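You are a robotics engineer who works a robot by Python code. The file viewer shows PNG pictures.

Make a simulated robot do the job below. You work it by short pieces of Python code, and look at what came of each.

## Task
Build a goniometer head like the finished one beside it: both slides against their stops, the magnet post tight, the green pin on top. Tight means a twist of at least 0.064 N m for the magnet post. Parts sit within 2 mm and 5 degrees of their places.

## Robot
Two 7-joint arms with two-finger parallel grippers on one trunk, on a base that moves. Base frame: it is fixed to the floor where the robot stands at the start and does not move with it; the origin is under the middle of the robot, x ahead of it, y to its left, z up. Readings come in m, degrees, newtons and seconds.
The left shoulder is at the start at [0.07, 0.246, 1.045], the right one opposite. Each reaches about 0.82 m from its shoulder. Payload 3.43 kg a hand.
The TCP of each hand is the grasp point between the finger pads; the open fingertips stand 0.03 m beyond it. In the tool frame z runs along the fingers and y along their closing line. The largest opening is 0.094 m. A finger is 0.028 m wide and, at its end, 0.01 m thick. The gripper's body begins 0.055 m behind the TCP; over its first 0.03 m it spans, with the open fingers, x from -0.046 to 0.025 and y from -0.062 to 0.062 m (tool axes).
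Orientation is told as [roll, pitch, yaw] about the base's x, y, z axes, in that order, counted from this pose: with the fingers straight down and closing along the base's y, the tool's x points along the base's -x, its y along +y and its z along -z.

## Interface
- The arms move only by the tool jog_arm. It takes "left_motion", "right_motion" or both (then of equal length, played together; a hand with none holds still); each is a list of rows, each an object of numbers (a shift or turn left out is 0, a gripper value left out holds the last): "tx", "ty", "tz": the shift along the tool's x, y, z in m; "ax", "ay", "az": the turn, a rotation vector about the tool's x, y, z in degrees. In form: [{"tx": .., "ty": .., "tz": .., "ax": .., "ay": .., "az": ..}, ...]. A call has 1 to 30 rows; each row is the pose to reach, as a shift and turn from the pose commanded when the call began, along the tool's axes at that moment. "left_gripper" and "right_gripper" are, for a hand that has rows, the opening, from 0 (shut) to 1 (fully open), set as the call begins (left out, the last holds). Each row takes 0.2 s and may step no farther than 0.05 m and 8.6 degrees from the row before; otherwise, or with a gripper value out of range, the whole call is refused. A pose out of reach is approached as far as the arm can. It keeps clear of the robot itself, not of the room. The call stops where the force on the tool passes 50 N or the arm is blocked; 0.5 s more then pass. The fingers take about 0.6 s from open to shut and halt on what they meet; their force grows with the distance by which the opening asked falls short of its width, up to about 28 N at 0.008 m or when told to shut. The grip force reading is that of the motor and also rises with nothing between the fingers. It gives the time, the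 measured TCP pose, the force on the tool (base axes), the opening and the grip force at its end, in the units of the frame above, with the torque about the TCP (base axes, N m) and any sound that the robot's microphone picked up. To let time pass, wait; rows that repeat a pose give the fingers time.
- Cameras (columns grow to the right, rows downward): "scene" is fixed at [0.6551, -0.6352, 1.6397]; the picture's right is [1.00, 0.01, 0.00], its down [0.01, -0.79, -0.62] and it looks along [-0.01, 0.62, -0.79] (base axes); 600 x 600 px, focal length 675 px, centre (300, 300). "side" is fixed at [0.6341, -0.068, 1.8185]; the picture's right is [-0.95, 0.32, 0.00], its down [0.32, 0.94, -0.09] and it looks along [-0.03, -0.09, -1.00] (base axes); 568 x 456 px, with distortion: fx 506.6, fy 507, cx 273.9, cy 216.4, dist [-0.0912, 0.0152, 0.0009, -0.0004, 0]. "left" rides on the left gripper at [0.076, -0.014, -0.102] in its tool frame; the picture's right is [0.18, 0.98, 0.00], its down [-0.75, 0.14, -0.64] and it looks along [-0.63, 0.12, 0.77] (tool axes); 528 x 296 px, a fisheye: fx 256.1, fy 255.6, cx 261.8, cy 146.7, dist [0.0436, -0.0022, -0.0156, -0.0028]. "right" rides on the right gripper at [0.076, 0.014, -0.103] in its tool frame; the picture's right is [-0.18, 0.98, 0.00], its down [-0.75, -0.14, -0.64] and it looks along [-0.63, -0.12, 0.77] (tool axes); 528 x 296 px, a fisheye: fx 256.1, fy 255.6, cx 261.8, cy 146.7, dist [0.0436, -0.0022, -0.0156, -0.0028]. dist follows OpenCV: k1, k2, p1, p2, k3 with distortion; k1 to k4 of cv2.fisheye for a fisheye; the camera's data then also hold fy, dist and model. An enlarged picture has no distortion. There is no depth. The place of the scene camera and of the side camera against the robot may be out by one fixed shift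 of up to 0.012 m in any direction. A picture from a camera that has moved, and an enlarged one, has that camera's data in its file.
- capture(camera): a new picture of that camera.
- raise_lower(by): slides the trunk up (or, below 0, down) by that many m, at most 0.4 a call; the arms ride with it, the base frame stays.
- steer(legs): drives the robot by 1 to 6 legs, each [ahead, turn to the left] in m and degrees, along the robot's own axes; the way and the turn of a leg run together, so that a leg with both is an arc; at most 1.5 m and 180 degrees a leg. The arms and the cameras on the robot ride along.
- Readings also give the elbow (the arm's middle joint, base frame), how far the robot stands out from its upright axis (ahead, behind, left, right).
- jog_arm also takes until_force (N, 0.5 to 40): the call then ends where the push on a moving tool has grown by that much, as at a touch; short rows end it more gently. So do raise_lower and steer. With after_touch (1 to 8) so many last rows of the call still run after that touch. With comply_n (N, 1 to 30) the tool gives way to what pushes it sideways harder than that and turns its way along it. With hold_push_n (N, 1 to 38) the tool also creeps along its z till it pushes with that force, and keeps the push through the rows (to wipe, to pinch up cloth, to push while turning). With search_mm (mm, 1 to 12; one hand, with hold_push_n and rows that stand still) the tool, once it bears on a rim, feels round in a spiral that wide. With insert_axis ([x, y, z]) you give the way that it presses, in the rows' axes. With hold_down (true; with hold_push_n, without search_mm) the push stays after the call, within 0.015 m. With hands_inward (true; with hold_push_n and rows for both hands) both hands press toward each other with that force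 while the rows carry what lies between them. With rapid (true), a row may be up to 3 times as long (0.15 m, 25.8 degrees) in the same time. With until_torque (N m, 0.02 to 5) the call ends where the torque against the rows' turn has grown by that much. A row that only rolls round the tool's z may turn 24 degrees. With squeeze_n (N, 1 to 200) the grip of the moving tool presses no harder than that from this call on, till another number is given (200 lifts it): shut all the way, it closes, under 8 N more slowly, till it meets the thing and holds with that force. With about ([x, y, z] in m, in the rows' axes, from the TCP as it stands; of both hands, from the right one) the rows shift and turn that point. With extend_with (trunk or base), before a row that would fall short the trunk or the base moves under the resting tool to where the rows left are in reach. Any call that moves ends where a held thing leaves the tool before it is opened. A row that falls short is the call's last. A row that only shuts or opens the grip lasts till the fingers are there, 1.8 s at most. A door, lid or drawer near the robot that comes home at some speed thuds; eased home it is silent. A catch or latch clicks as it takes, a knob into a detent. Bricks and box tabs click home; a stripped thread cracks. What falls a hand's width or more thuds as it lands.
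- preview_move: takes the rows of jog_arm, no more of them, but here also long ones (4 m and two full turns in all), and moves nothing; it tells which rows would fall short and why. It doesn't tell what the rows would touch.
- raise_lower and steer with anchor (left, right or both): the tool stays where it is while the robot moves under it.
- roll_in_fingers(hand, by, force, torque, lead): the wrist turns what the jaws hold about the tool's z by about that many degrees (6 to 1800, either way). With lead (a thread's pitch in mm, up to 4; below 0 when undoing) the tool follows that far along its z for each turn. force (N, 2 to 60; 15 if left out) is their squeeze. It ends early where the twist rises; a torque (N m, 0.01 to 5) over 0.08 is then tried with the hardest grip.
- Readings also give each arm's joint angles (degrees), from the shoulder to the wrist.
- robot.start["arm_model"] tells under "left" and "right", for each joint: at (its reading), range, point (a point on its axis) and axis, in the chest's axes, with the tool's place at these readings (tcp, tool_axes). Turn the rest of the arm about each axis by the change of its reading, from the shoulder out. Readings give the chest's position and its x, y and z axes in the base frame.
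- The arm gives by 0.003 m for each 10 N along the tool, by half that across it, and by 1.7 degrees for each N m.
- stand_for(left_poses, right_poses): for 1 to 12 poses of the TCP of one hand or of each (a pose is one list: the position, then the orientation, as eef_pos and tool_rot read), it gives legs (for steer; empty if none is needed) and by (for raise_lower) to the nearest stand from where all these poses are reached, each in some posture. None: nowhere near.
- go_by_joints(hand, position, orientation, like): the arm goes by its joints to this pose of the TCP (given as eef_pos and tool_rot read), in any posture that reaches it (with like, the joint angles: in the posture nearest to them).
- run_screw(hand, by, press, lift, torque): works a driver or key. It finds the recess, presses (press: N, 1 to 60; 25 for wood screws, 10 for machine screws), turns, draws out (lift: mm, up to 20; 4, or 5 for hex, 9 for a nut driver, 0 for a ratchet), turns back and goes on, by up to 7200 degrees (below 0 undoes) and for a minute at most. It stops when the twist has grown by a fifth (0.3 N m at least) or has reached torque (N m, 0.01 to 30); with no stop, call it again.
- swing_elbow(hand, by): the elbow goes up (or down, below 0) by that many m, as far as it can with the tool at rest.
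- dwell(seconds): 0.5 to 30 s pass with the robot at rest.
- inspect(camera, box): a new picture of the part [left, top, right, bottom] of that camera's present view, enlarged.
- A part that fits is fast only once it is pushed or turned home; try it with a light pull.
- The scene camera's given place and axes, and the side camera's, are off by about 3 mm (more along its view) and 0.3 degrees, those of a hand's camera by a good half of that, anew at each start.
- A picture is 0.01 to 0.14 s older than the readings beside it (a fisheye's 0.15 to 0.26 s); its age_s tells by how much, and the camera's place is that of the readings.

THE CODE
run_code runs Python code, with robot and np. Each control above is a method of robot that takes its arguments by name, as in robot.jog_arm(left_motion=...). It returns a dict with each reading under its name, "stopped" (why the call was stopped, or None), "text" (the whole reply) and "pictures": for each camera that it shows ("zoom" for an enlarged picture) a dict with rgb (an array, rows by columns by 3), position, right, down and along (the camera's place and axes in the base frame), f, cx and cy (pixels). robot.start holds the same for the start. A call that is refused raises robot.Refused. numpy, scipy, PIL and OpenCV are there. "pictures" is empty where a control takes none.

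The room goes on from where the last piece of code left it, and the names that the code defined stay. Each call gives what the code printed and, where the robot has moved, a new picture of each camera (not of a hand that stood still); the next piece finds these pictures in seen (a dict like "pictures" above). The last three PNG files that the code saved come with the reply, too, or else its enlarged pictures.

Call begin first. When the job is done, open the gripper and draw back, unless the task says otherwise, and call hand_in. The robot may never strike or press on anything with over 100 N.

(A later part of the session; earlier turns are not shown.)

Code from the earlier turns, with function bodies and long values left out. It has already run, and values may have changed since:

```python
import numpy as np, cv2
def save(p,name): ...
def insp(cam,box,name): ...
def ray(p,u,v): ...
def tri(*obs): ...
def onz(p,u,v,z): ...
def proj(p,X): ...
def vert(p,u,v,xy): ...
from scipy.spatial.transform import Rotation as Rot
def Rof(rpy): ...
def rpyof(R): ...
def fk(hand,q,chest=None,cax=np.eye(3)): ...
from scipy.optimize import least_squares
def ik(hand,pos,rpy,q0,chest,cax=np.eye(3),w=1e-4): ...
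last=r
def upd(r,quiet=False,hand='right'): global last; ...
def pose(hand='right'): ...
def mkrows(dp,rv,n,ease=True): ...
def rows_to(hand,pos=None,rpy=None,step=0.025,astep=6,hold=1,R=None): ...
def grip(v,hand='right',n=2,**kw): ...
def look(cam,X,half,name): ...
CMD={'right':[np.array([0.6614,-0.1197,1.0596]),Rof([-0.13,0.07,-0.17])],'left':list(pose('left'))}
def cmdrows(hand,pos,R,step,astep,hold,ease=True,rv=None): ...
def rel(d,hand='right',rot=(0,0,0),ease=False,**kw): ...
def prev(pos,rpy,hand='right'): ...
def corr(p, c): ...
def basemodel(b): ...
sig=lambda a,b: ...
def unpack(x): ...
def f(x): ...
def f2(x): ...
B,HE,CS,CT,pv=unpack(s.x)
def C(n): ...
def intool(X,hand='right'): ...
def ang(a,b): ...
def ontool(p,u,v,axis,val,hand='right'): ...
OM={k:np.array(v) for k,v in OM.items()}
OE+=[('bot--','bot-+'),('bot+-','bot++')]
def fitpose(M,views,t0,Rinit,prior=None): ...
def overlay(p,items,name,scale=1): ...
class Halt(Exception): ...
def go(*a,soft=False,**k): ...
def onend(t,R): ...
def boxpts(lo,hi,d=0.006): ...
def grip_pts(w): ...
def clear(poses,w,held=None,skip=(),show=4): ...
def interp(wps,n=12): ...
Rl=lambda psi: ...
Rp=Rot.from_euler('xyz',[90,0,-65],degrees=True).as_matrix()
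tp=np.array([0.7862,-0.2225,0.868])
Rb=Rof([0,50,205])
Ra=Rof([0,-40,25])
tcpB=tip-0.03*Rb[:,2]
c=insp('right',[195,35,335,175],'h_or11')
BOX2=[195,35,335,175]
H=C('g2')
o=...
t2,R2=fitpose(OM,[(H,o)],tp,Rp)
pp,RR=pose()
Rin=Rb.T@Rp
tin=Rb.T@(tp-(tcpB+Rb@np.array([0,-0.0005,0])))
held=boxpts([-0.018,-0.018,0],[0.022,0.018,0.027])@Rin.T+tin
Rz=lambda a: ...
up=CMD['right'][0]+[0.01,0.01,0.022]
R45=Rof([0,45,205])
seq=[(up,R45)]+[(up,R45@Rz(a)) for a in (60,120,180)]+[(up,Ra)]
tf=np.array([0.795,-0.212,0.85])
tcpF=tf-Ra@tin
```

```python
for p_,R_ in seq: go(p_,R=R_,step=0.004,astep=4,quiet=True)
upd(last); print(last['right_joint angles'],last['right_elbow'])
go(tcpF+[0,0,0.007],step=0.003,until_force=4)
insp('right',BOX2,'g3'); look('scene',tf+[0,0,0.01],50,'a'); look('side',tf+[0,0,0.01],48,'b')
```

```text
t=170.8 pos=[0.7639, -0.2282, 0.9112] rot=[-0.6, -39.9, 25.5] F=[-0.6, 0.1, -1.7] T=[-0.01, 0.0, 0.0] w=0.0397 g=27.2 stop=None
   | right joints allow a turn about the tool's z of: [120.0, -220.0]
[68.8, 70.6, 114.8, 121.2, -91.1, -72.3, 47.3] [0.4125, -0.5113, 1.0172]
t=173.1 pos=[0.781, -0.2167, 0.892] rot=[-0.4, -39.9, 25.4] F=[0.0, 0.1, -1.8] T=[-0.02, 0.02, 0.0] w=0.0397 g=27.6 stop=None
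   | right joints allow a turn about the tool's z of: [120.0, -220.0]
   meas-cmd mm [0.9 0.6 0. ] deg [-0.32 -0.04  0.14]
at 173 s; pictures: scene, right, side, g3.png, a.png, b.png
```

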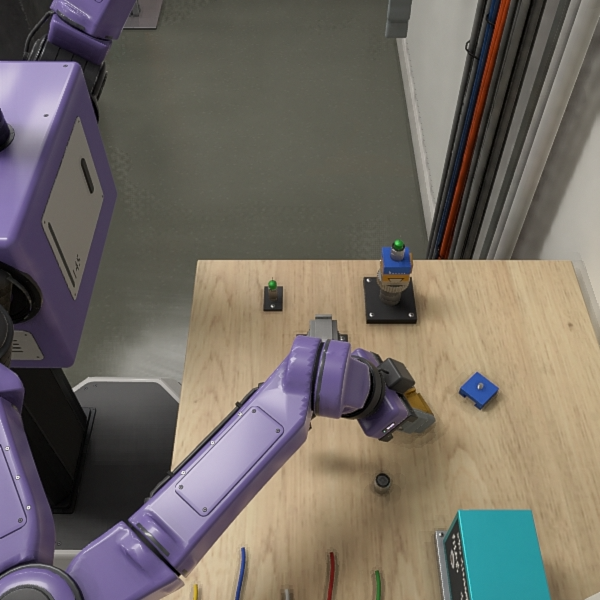

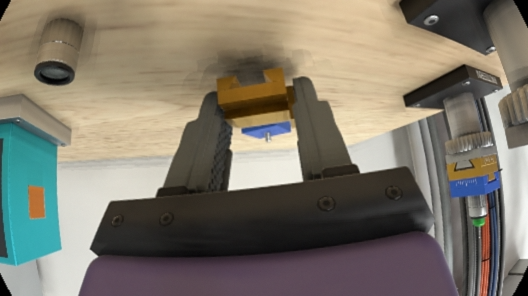

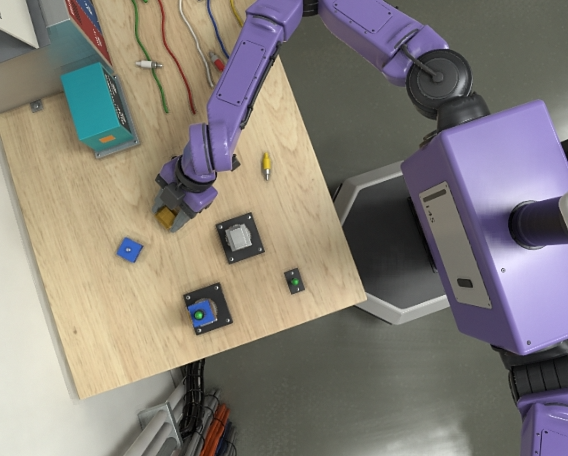

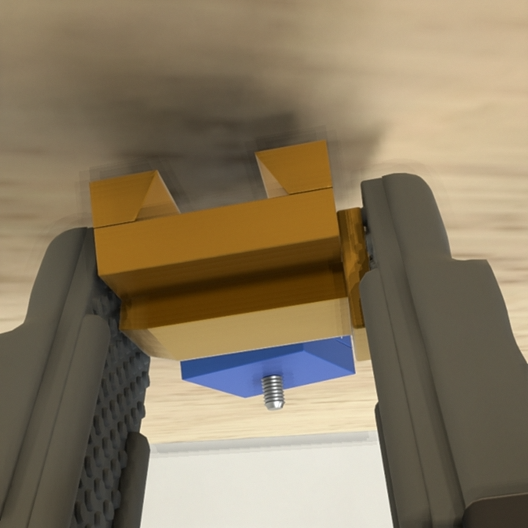

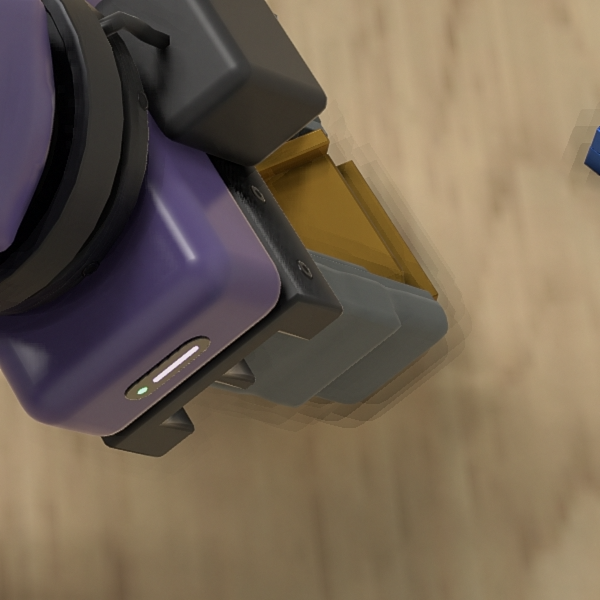

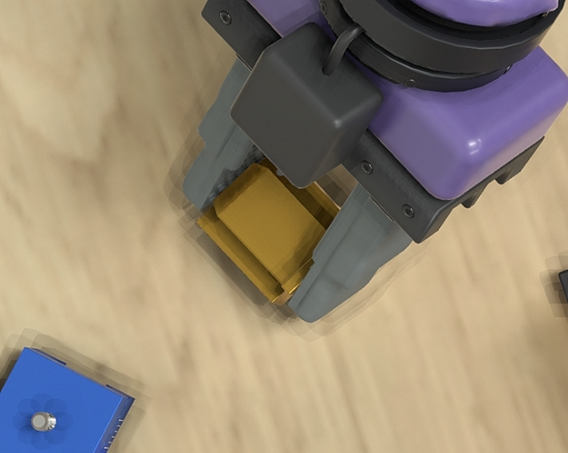

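```python
go(CMD['right'][0]+[0,0,-0.012],step=0.0006,ease=False,until_force=3,soft=True)
upd(robot.dwell(seconds=1))
rel([0,0,-0.0003],hold=4)
grip(0.42,n=3); grip(0.47,n=2); grip(0.56,n=2)
insp('right',BOX2,'g4')
insp('right',[430,140,520,240],'h_fin2')
insp('right',[20,10,100,90],'h_post1')
```

```text
t=177.0 pos=[0.7809, -0.2173, 0.8838] rot=[-0.4, -40.1, 25.4] F=[-0.1, 0.4, -1.5] T=[0.02, 0.01, 0.04] w=0.0397 g=27.4 stop=stopped in row 17 (right hand): the force on the tool changed by as much as was asked; the commanded pose now lies on the row's line, as far along as the tool got
   | right joints allow a turn about the tool's z of: [120.0, -220.0] | stopped in row 17 (right hand): the force on the tool changed by as much as was asked; the commanded pose now lies on the row's line, as far along as the tool got
   CMD reset to measured
t=178.0 pos=[0.7798, -0.2172, 0.8845] rot=[-0.4, -40.0, 25.3] F=[0.9, -0.5, 1.1] T=[0.05, -0.04, 0.03] w=0.0397 g=27.4 stop=None
t=179.1 pos=[0.7798, -0.2172, 0.8845] rot=[-0.4, -40.0, 25.3] F=[0.7, 0.4, 0.4] T=[0.05, -0.07, 0.0] w=0.0397 g=27.4 stop=None
   | right joints allow a turn about the tool's z of: [120.0, -220.0]
   meas-cmd mm [-1.1  0.1  1. ] deg [-0.28 -0.13  0.04]
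t=179.9 pos=[0.7797, -0.2172, 0.8845] rot=[-0.4, -40.0, 25.3] F=[0.7, 0.2, 0.8] T=[0.04, -0.08, -0.01] w=0.0397 g=26.9 stop=None
   | right joints allow a turn about the tool's z of: [120.0, -220.0]
t=180.7 pos=[0.7801, -0.2173, 0.8843] rot=[-0.1, -39.8, 25.0] F=[-0.3, -0.1, 0.9] T=[-0.02, -0.02, 0.0] w=0.0448 g=0.0 stop=None
   | right joints allow a turn about the tool's z of: [120.0, -220.0]
t=181.5 pos=[0.7802, -0.2174, 0.884] rot=[-0.1, -39.8, 25.0] F=[-0.4, 0.6, -0.4] T=[0.01, -0.01, 0.0] w=0.0526 g=0.2 stop=None
   | right joints allow a turn about the tool's z of: [120.0, -220.0]
at 182 s; pictures: scene, right, side, g4.png, h_fin2.png, h_post1.png
```

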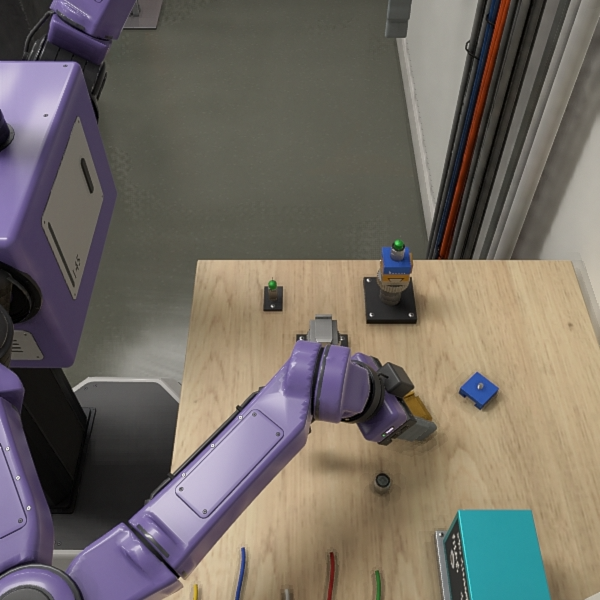

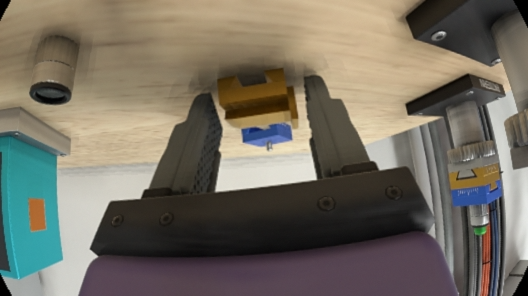

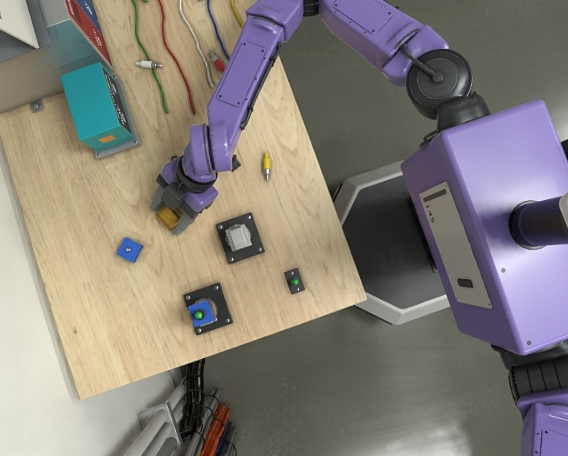

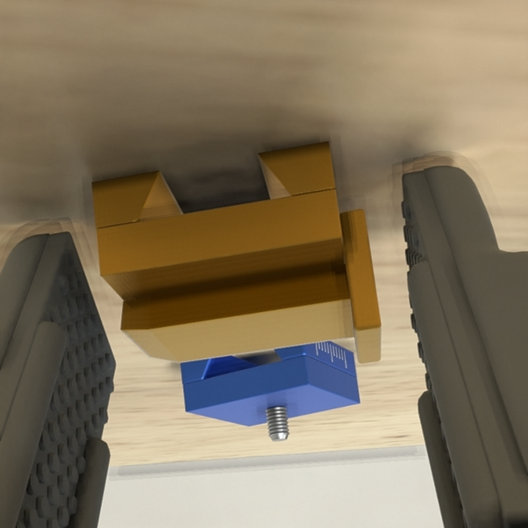

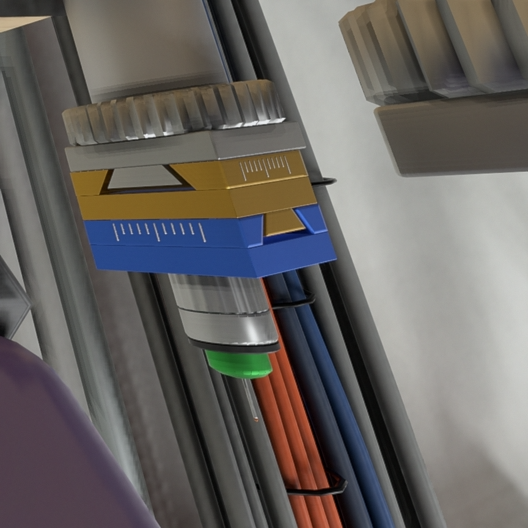

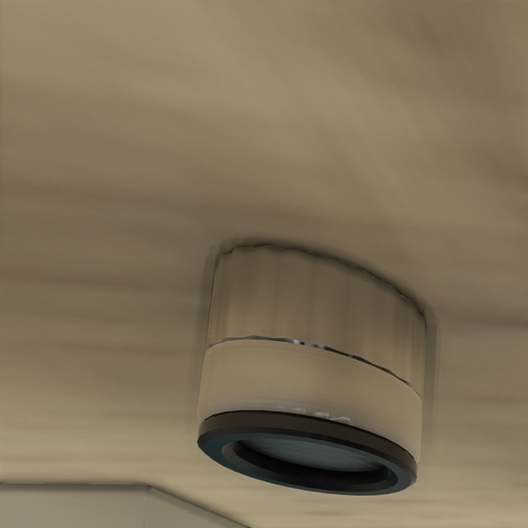

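```python
p,R=CMD['right']
go(p-0.04*R[:,2]+[0,0,0.01],step=0.006)
go([0.77,-0.222,0.97],[0,-15,25],step=0.012,astep=4)
go([0.7945,-0.21,0.93],[0,0,25],step=0.012,astep=4)
print(last['right_joint angles'],last['right_elbow'])
Rp=Rz(115); tp=np.array([0.795,-0.212,0.85])
c=look('right',tp+[0,0,0.01],55,'h_or12');overlay(C(c),[(OM,OE,tp,Rp,(255,0,0))],'c')
```

```text
t=183.8 pos=[0.7568, -0.2263, 0.924] rot=[-0.2, -39.9, 25.2] F=[1.1, 0.0, 0.2] T=[-0.02, 0.02, 0.0] w=0.0526 g=0.0 stop=None
   | right joints allow a turn about the tool's z of: [120.0, -220.0]
   meas-cmd mm [-0.8  1.9 -0.1] deg [-0.18  0.03  0.07]
t=185.8 pos=[0.7694, -0.2211, 0.9704] rot=[-0.2, -15.0, 25.2] F=[0.0, 0.1, 0.5] T=[-0.03, 0.01, -0.01] w=0.0526 g=0.0 stop=None
   | right joints allow a turn about the tool's z of: [120.0, -250.0]
   meas-cmd mm [-0.6  0.9  0.4] deg [-0.17 -0.08  0.15]
t=187.4 pos=[0.7933, -0.2102, 0.9327] rot=[-0.1, -0.1, 25.3] F=[-0.4, -0.5, -0.5] T=[-0.01, -0.04, 0.01] w=0.0526 g=0.0 stop=None
   | right joints allow a turn about the tool's z of: [180.0, -260.0]
   meas-cmd mm [-1.2 -0.2  2.7] deg [-0.05 -0.13  0.3 ]
[90.9, 40.9, 100.5, 84.1, -46.2, -126.1, 62.5] [0.5341, -0.4145, 1.0613]
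at 187 s; pictures: scene, right, side, h_or12.png, c.png
```

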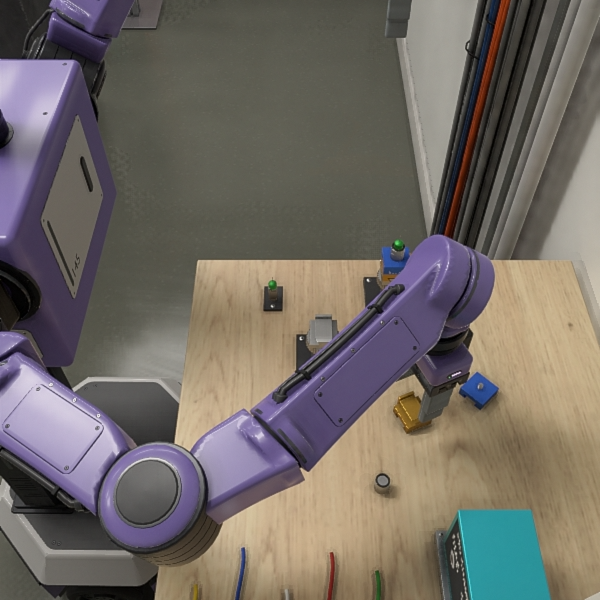

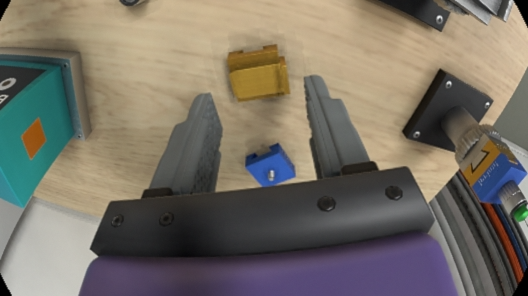

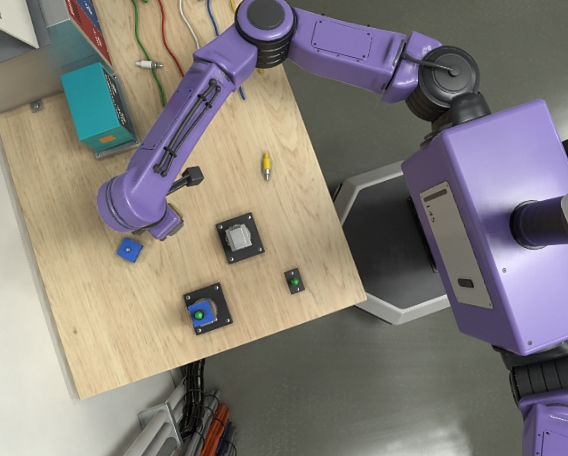

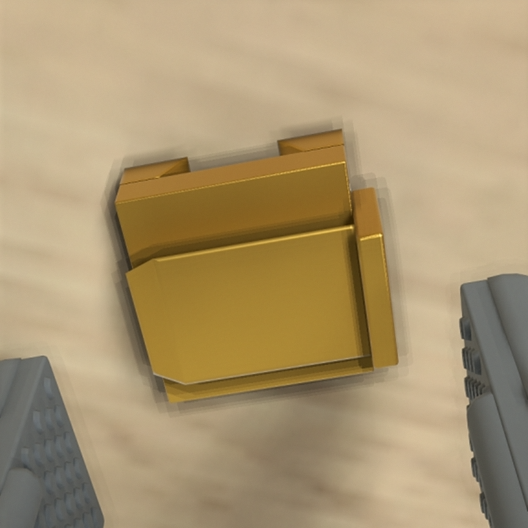

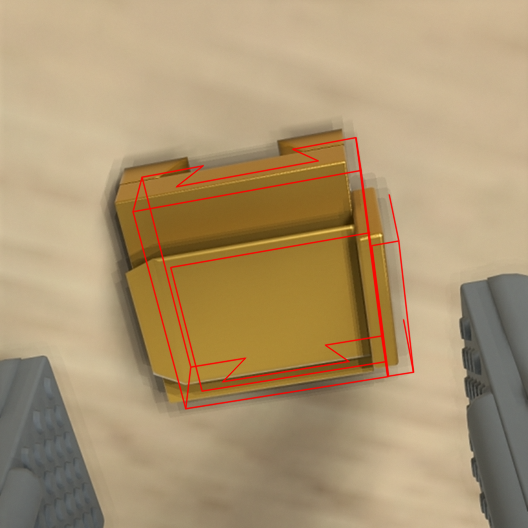

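```python
def flat(z): return lambda t,R: np.r_[R[2,:2]*3000,(t[2]-z)*1000]
o={'top-+':(116,203),'top++':(346,162),'bot-+':(126,171),'bot++':(342,129),'top--':(169,403),'sto+':(384,235),'sto-':(398,365),'gb-+':(187,157),'gb++':(278,141)}
tp,Rp=fitpose(OM,[(C('h_or12'),o)],tp,Rp,flat(0.85))
print(tp,Rot.from_matrix(Rp).as_euler('xyz',degrees=True),intool(tp),last['chest position'])
d=intool(tp)+[0,0.002,0]; p,R=CMD['right']; tg=p+R@np.array([d[0],d[1],0])
dy=Rot.from_matrix(Rp).as_euler('xyz',degrees=True)[2]-90-last['right_tool_rot'][2]; print(dy)
go([tg[0],tg[1],0.915],[0,0,25+dy],step=0.006)
r=upd(robot.swing_elbow(hand='right',by=0.1)); print(last['right_elbow'],last['right_joint angles'])
go([tg[0],tg[1],0.8835],step=0.003,until_force=3)
c=insp('right',BOX2,'h_or13');overlay(C(c),[(OM,OE,tp,Rp,(255,0,0))],'c'); look('scene',tp+[0,0,0.01],50,'s_or13')
```

```text
fit rms 0.81 max 2.2
[ 0.7942 -0.2147  0.8507] [  0.0006   0.0009 114.7446] [ 0.0012 -0.0043  0.082 ] [0.2258, -0.0002, 1.049]
-0.5553563124947551
t=188.4 pos=[0.7938, -0.2119, 0.9153] rot=[-0.1, 0.0, 24.7] F=[-0.1, 0.0, 0.0] T=[-0.01, 0.03, -0.01] w=0.0526 g=0.1 stop=None
   | right joints allow a turn about the tool's z of: [180.0, -260.0]
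   meas-cmd mm [-0.6  0.8  0.3] deg [-0.09 -0.04  0.26]
t=190.0 pos=[0.794, -0.2116, 0.9152] rot=[-0.2, 0.1, 24.5] F=[0.0, -0.3, 0.6] T=[-0.02, -0.04, 0.0] w=0.0526 g=0.0 stop=None
[0.5169, -0.3994, 1.1511] [118.3, 37.4, 59.5, 84.6, -37.2, -96.9, 44.4]
t=192.6 pos=[0.7948, -0.213, 0.8845] rot=[-0.3, 0.1, 24.5] F=[-0.4, -1.2, -0.4] T=[-0.02, -0.01, 0.01] w=0.0526 g=0.0 stop=None
   | right joints allow a turn about the tool's z of: [190.0, -250.0]
   meas-cmd mm [ 0.4 -0.3  1. ] deg [-0.31 -0.03  0.06]
at 193 s; pictures: scene, right, side, h_or13.png, c.png, s_or13.png
```

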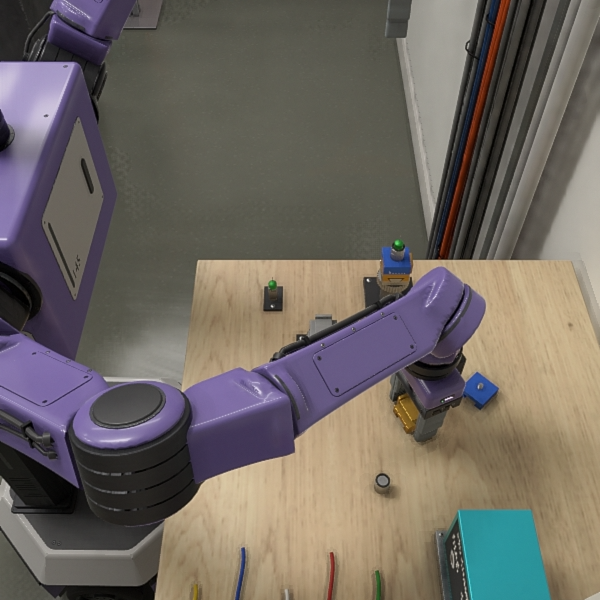

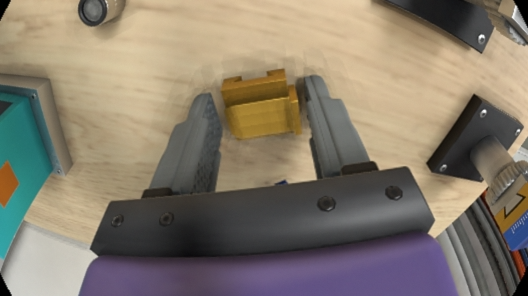

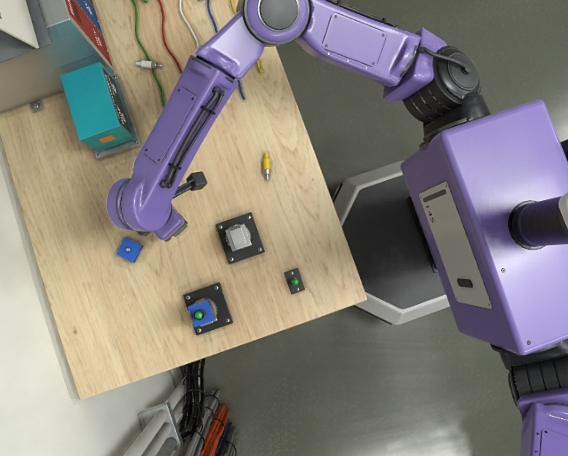

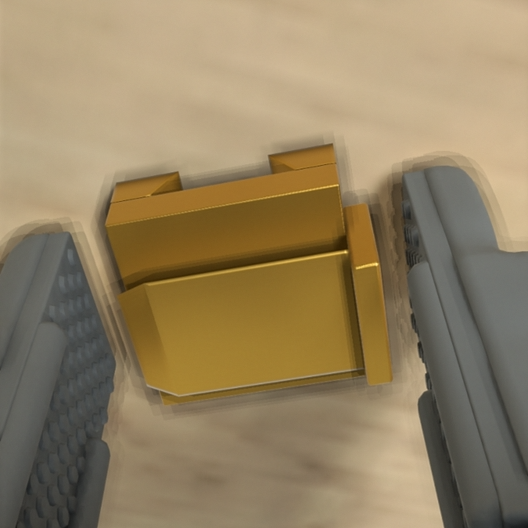

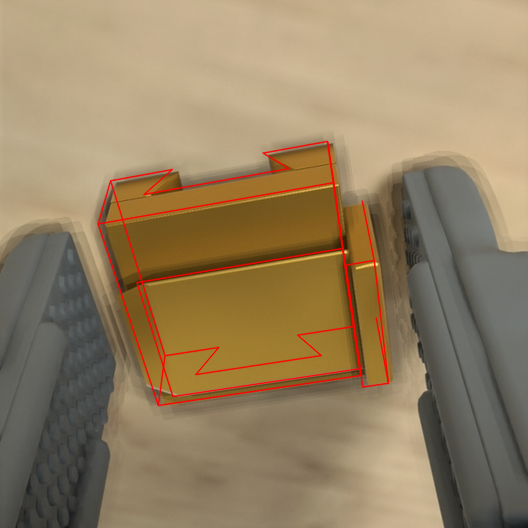

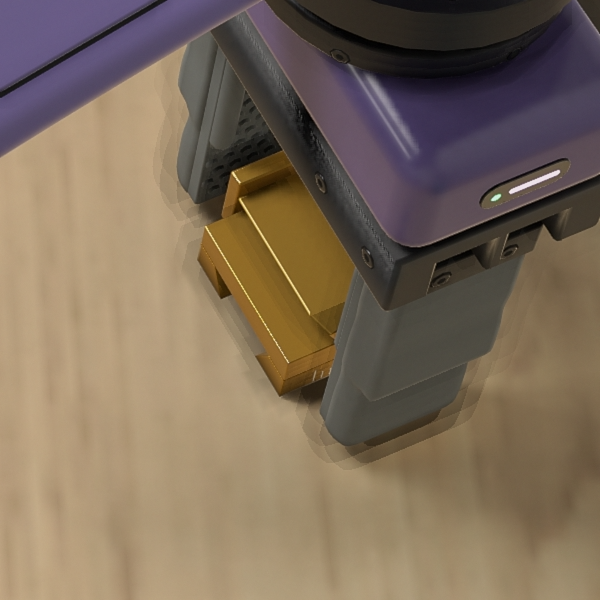

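```python
grip(0.46,n=2); grip(0.41,n=2); grip(0.0,n=4)
insp('right',BOX2,'g0')
zt=CMD['right'][0][2]
rel([0,0,0.004],step=0.002)
upd(robot.dwell(seconds=8))
insp('right',BOX2,'g1')
rel([0,0,0.004],step=0.002)
W=[CMD['right'],([0.775,-0.228,0.8925],Rof([0,0,-89.5])),([0.678,-0.222,0.8925],Rof([0,0,-89.5]))]
tin=np.array([0,-0.002,0.0335]);Rin=np.array([[0,1,0],[1,0,0],[0,0,-1.]])
held=boxpts([-0.018,-0.018,0],[0.022,0.018,0.027])@Rin.T+tin
clear(interp(W),0.04,held,show=7)
go(W[1][0],R=W[1][1],step=0.004,astep=4.2)
insp('right',BOX2,'g2')
```

```text
t=193.2 pos=[0.7944, -0.2128, 0.8851] rot=[-0.3, 0.1, 24.5] F=[-0.3, 0.5, 0.2] T=[0.0, 0.03, -0.02] w=0.044 g=0.1 stop=None
   | right joints allow a turn about the tool's z of: [190.0, -250.0]
t=193.9 pos=[0.7947, -0.2126, 0.8849] rot=[-0.2, 0.1, 24.5] F=[0.1, 0.1, 0.3] T=[-0.02, 0.0, -0.02] w=0.04 g=3.3 stop=None
   | right joints allow a turn about the tool's z of: [190.0, -250.0]
t=195.2 pos=[0.7947, -0.2127, 0.8849] rot=[-0.2, 0.1, 24.5] F=[1.3, -0.9, 0.3] T=[0.0, 0.02, 0.0] w=0.0397 g=27.4 stop=None
   | right joints allow a turn about the tool's z of: [190.0, -250.0]
t=195.9 pos=[0.7951, -0.2127, 0.8871] rot=[-0.2, 0.1, 24.5] F=[-0.2, -0.6, -2.1] T=[0.01, -0.01, 0.03] w=0.0397 g=27.1 stop=None
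   | right joints allow a turn about the tool's z of: [180.0, -250.0]
   meas-cmd mm [ 0.7 -0.  -0.4] deg [-0.22  0.01  0.06]
t=203.9 pos=[0.7952, -0.2129, 0.8872] rot=[-0.2, 0.1, 24.5] F=[0.1, 1.4, -0.9] T=[-0.02, 0.02, -0.01] w=0.0397 g=27.2 stop=None
t=205.0 pos=[0.7946, -0.2117, 0.8914] rot=[-0.2, 0.1, 24.5] F=[-0.6, 0.0, -1.1] T=[0.02, 0.04, -0.03] w=0.0397 g=27.5 stop=None
   | right joints allow a turn about the tool's z of: [180.0, -250.0]
   meas-cmd mm [ 0.2  1.  -0.1] deg [-0.22  0.01  0.06]
  clear: [(('held', 'table'), 8.0), (('fing', 'table'), 11.5), (('held', 'baseplate'), 31.8), (('fing', 'plug'), 34.2), (('fing', 'baseplate'), 35.7), (('fing', 'post'), 40.5), (('fing', 'blue'), 42.3)]
t=211.0 pos=[0.7751, -0.2285, 0.8919] rot=[0.0, -0.1, -89.4] F=[-0.4, -0.2, -1.3] T=[0.0, 0.0, 0.01] w=0.0397 g=26.8 stop=None
   | right joints allow a turn about the tool's z of: [70.0, -360.0]
   meas-cmd mm [ 0.1 -0.5 -0.6] deg [-0.1 -0.   0.1]
at 211 s; pictures: scene, right, side, g0.png, g1.png, g2.png
```

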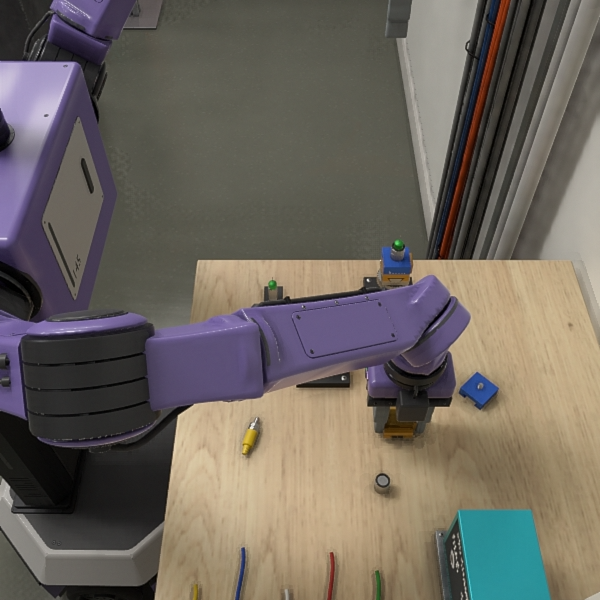

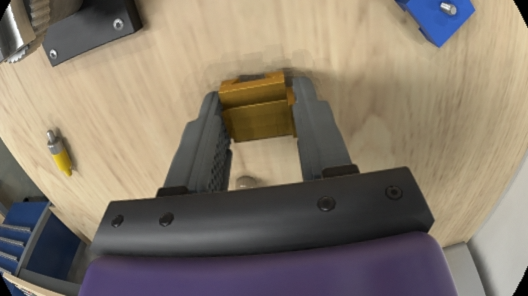

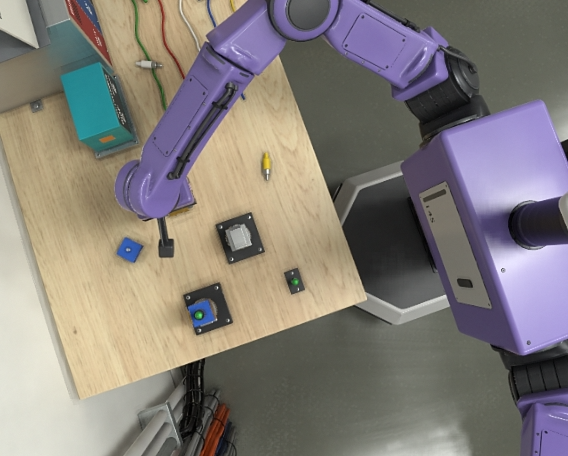

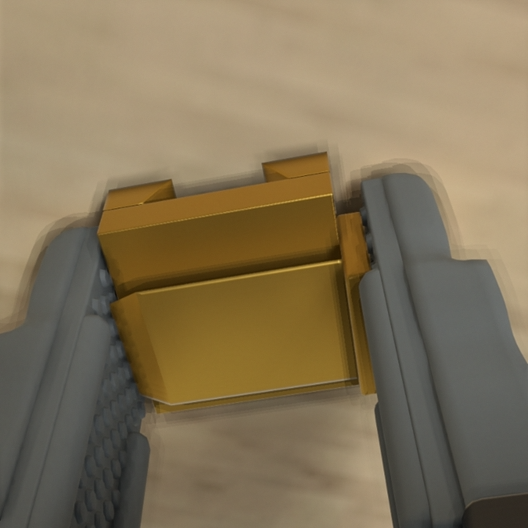

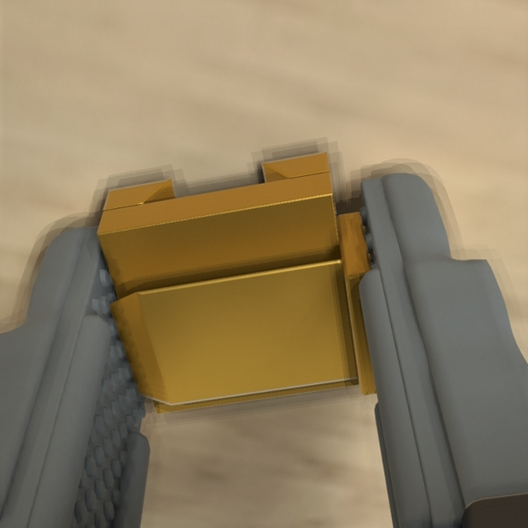

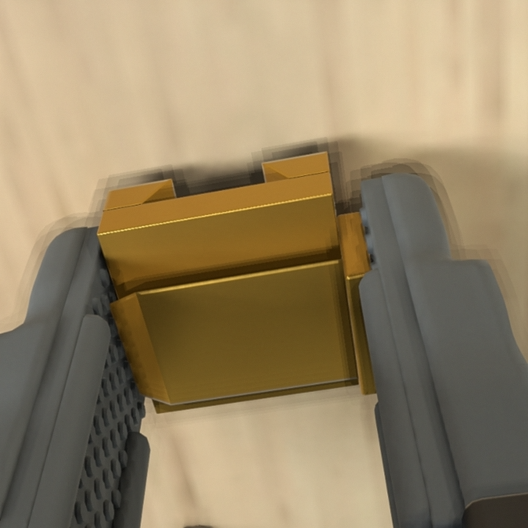

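```python
go([0.683,-0.222,0.8925],step=0.006)
go([0.683,-0.205,0.9548],step=0.004)
go([0.6825,-0.174,0.9548],step=0.004,until_force=4)
print(last['right_joint angles'],last['right_elbow'])
insp('right',[185,5,345,165],'h_i0'); look('scene',[0.68,-0.16,0.93],50,'s_i0')
```

```text
t=214.5 pos=[0.6824, -0.2215, 0.8941] rot=[0.1, -0.1, -89.5] F=[-0.1, 0.4, -2.1] T=[-0.03, 0.01, -0.01] w=0.0397 g=27.9 stop=None
   | right joints allow a turn about the tool's z of: [80.0, -360.0]
   meas-cmd mm [-0.6  0.5  1.6] deg [-0.1 -0.1  0. ]
t=218.3 pos=[0.6828, -0.2037, 0.9543] rot=[0.0, -0.1, -89.5] F=[-0.4, -0.1, -1.3] T=[0.02, 0.0, -0.01] w=0.0397 g=27.2 stop=None
   | right joints allow a turn about the tool's z of: [70.0, -360.0]
   meas-cmd mm [-0.2  1.3 -0.5] deg [-0.1 -0.   0. ]
t=220.4 pos=[0.6826, -0.1734, 0.9558] rot=[0.0, -0.1, -89.5] F=[0.0, -0.3, -2.2] T=[0.0, 0.01, 0.02] w=0.0397 g=27.7 stop=None
   | right joints allow a turn about the tool's z of: [70.0, -360.0]
   meas-cmd mm [0.1 0.6 1. ] deg [-0.1 -0.   0. ]
[151.8, 29.6, 33.7, 110.6, -21.5, -77.6, 155.0] [0.4382, -0.375, 1.2624]
at 220 s; pictures: scene, right, side, h_i0.png, s_i0.png
```

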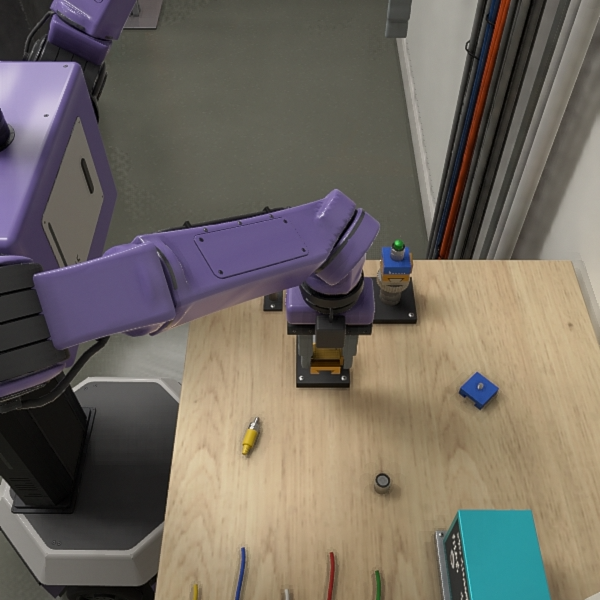

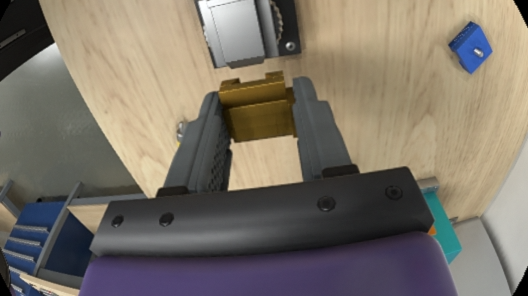

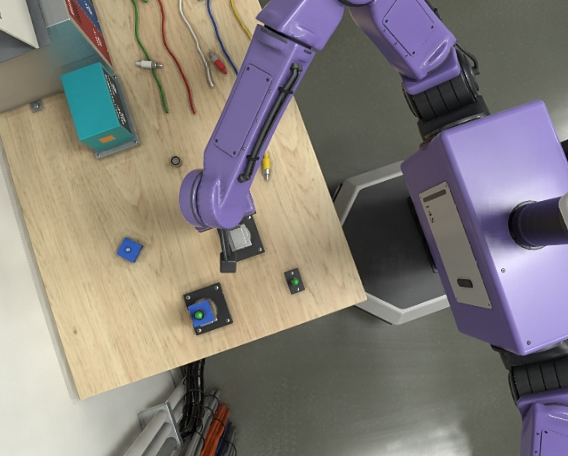

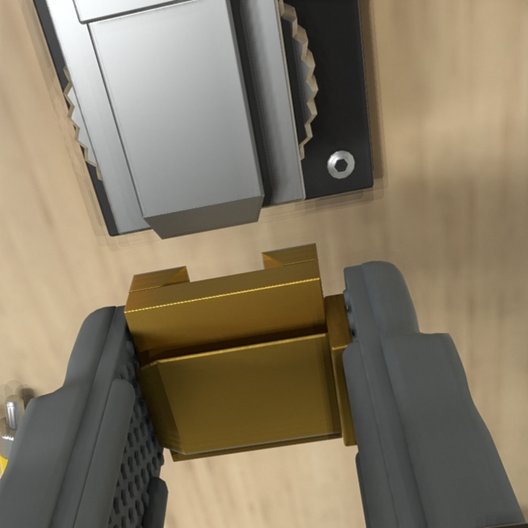

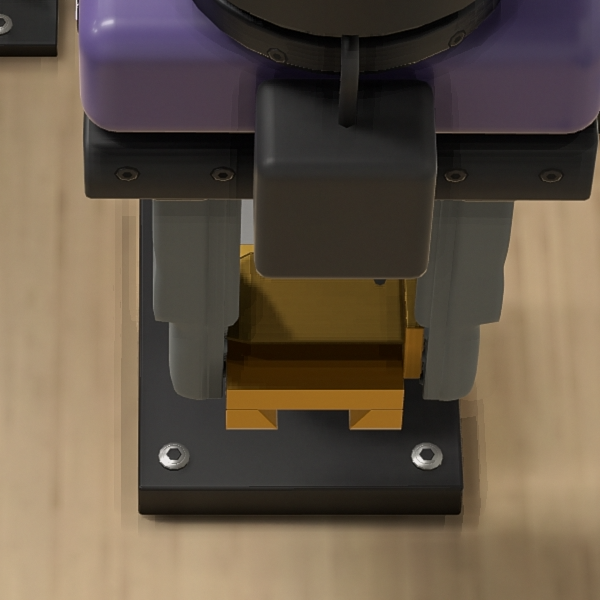

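```python
BM=basemodel(B); RB=Rz(np.degrees(B[3])); TB=B[:3].copy()
for a,sx in (('-',-1),('+',1)):
    BM['raile'+a]=TB+RB@[sx*B[10],0.0179,B[12]]
def joint(Mpart,t0,Rinit,handviews,fixedviews,known,sp=(0.0012,0.2)):
    nh=len(handviews)
    def g(x):
        R=Rot.from_rotvec(x[3:6]).as_matrix()@Rinit; res=[]
        for i,(p,op,ok) in enumerate(handviews):
            c=x[6+6*i:12+6*i]; q=corr(p,c); res.append(c/sig(*sp))
            res.append((proj(q,np.array([R@Mpart[k]+x[:3] for k in op]))-np.array(list(op.values()))).ravel())
            if ok: res.append((proj(q,np.array([known[k] for k in ok]))-np.array(list(ok.values()))).ravel())
        for p,op in fixedviews:
            res.append((proj(p,np.array([R@Mpart[k]+x[:3] for k in op]))-np.array(list(op.values()))).ravel())
        return np.concatenate(res)
    s=least_squares(g,np.r_[t0,np.zeros(3+6*nh)],x_scale=0.001)
    sd=np.sqrt(np.diag(np.linalg.inv(s.jac.T@s.jac)))
    R=Rot.from_rotvec(s.x[3:6]).as_matrix()@Rinit
    print('  rms',np.sqrt(np.mean(s.fun**2)).round(2),'max',np.abs(s.fun).max().round(1),'sd mm',(sd[:3]*1000).round(2),np.degrees(sd[3:6]).round(2),'camcorr',(s.x[6:9]*1000).round(1),np.degrees(s.x[9:12]).round(2))
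    print('  in base-block frame mm',(RB.T@(s.x[:3]-TB)*1000).round(2),'rot',Rot.from_matrix(RB.T@R).as_euler('xyz',degrees=True).round(2))
    return s.x[:3],R,s.x[6:]
op={'top-+':(126,313),'top++':(321,279),'bot-+':(132,277),'bot++':(316,243),'gb-+':(186,266),'gb++':(263,253),'top--':(174,461),'rail+':(159,364),'raile+':(328,335),'rail-':(184,454),'raile-':(340,434)}
ok={'blk--':(120,233),'blk+-':(304,199),'rail--':(143,218),'rail+-':(263,196),'scr+-':(341,164),'raile-':(90,23)}
os_={'top--':(226,390),'top+-':(404,390),'mid--':(226,409),'mid+-':(403,409),'bot--':(226,429),'bot+-':(402,429),'gb--':(277,429),'gb+-':(350,429)}
t3,R3,cc=joint(OM,[0.6805,-0.174,0.921],np.eye(3),[(C('h_i0'),op,ok)],[(C('s_i0'),os_)],BM)
print(intool(t3))
t4,R4,cc4=joint(OM,[0.6805,-0.174,0.921],np.eye(3),[(C('h_i0'),op,ok)],[],BM)
BE=[('blk--','blk+-'),('blk--','blk-+'),('blk+-','blk++'),('rail--','rail+-'),('rail--','raile-'),('rail+-','raile+'),('raile-','raile+')]
overlay(corr(C('h_i0'),cc),[(OM,OE,t3,R3,(255,0,0)),(BM,BE,np.zeros(3),np.eye(3),(0,255,0))],'a',2)
overlay(C('s_i0'),[(OM,OE,t3,R3,(255,0,0)),(BM,BE,np.zeros(3),np.eye(3),(0,255,0))],'b')
```

```text
rms 0.96 max 2.5 sd mm [0.07 0.12 0.14] [0.36 0.26 0.14] camcorr [0.6 0.3 0.1] [-0.2   0.03 -0.01]
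  in base-block frame mm [  0.71 -43.62   1.74] rot [ 0.55 -0.18 -0.21]
[-0.001  -0.0013  0.034 ]
  rms 0.97 max 2.1 sd mm [0.19 0.26 0.57] [0.41 0.43 0.3 ] camcorr [ 0.8  0.3 -0. ] [-0.2  -0.01 -0.08]
  in base-block frame mm [  0.66 -43.56   1.77] rot [ 0.79  0.32 -0.38]
at 220 s; pictures: a.png, b.png
```

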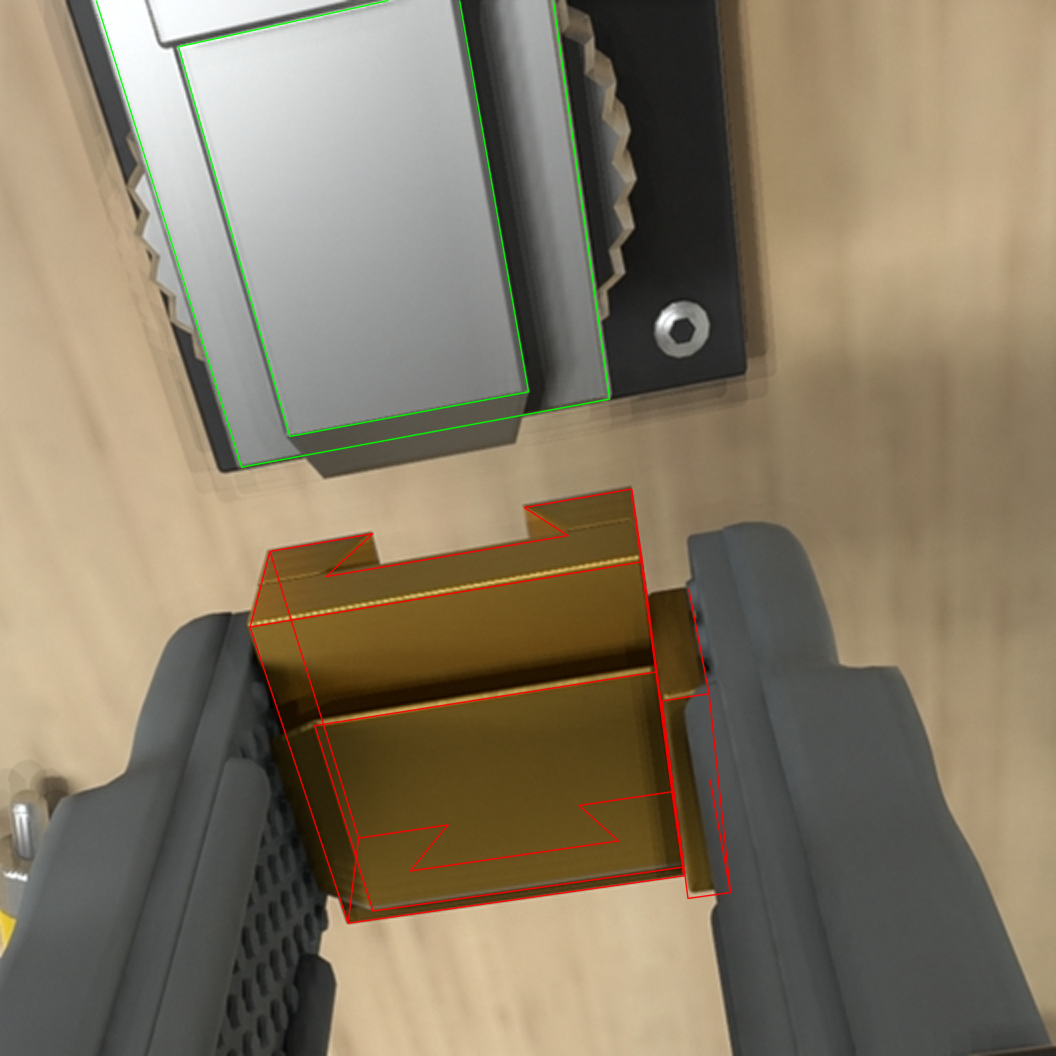

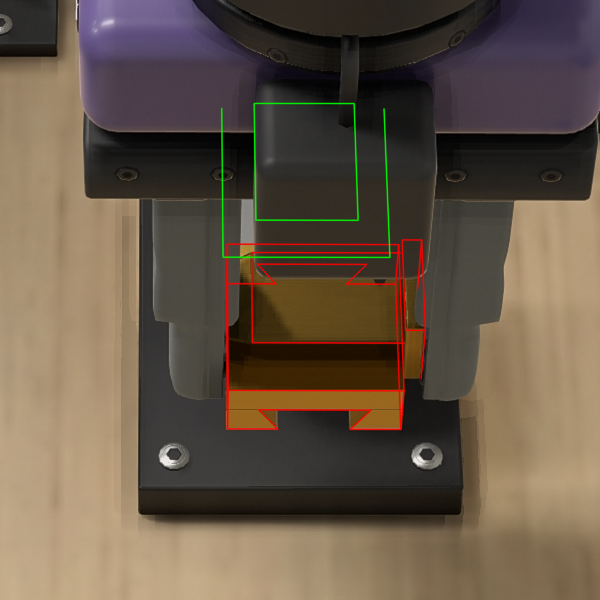

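```python
ey=RB[:,1]; ex=RB[:,0]
rel(-0.0007*ex+[0,0,-0.0011]+0.005*ey,step=0.002,hold=4,rot=(-0.3,0,0.15))
insp('right',[185,5,345,165],'h_i1')
rel(0.006*ey,step=0.0007,hold=4,until_force=5,soft=True)
insp('right',[185,5,345,165],'h_i2')
look('scene',[0.68,-0.16,0.93],50,'s_i2')
```

```text
t=221.9 pos=[0.6821, -0.1682, 0.9538] rot=[0.0, -0.6, -89.6] F=[-0.5, -0.1, -1.4] T=[-0.01, 0.01, -0.01] w=0.0397 g=27.3 stop=None
   | right joints allow a turn about the tool's z of: [60.0, -360.0]
   meas-cmd mm [0.3 0.8 0.1] deg [-0.3  -0.01 -0.25]
t=224.4 pos=[0.6814, -0.166, 0.9542] rot=[0.0, -1.0, -89.3] F=[-1.4, -2.4, -2.1] T=[-0.1, 0.03, -0.01] w=0.0397 g=27.1 stop=stopped in row 10 (right hand): the force on the tool changed by as much as was asked; the commanded pose now lies on the row's line, as far along as the tool got
   | right joints allow a turn about the tool's z of: [60.0, -360.0] | stopped in row 10 (right hand): the force on the tool changed by as much as was asked; the commanded pose now lies on the row's line, as far along as the tool got
   CMD reset to measured
at 224 s; pictures: scene, right, side, h_i1.png, h_i2.png, s_i2.png
```

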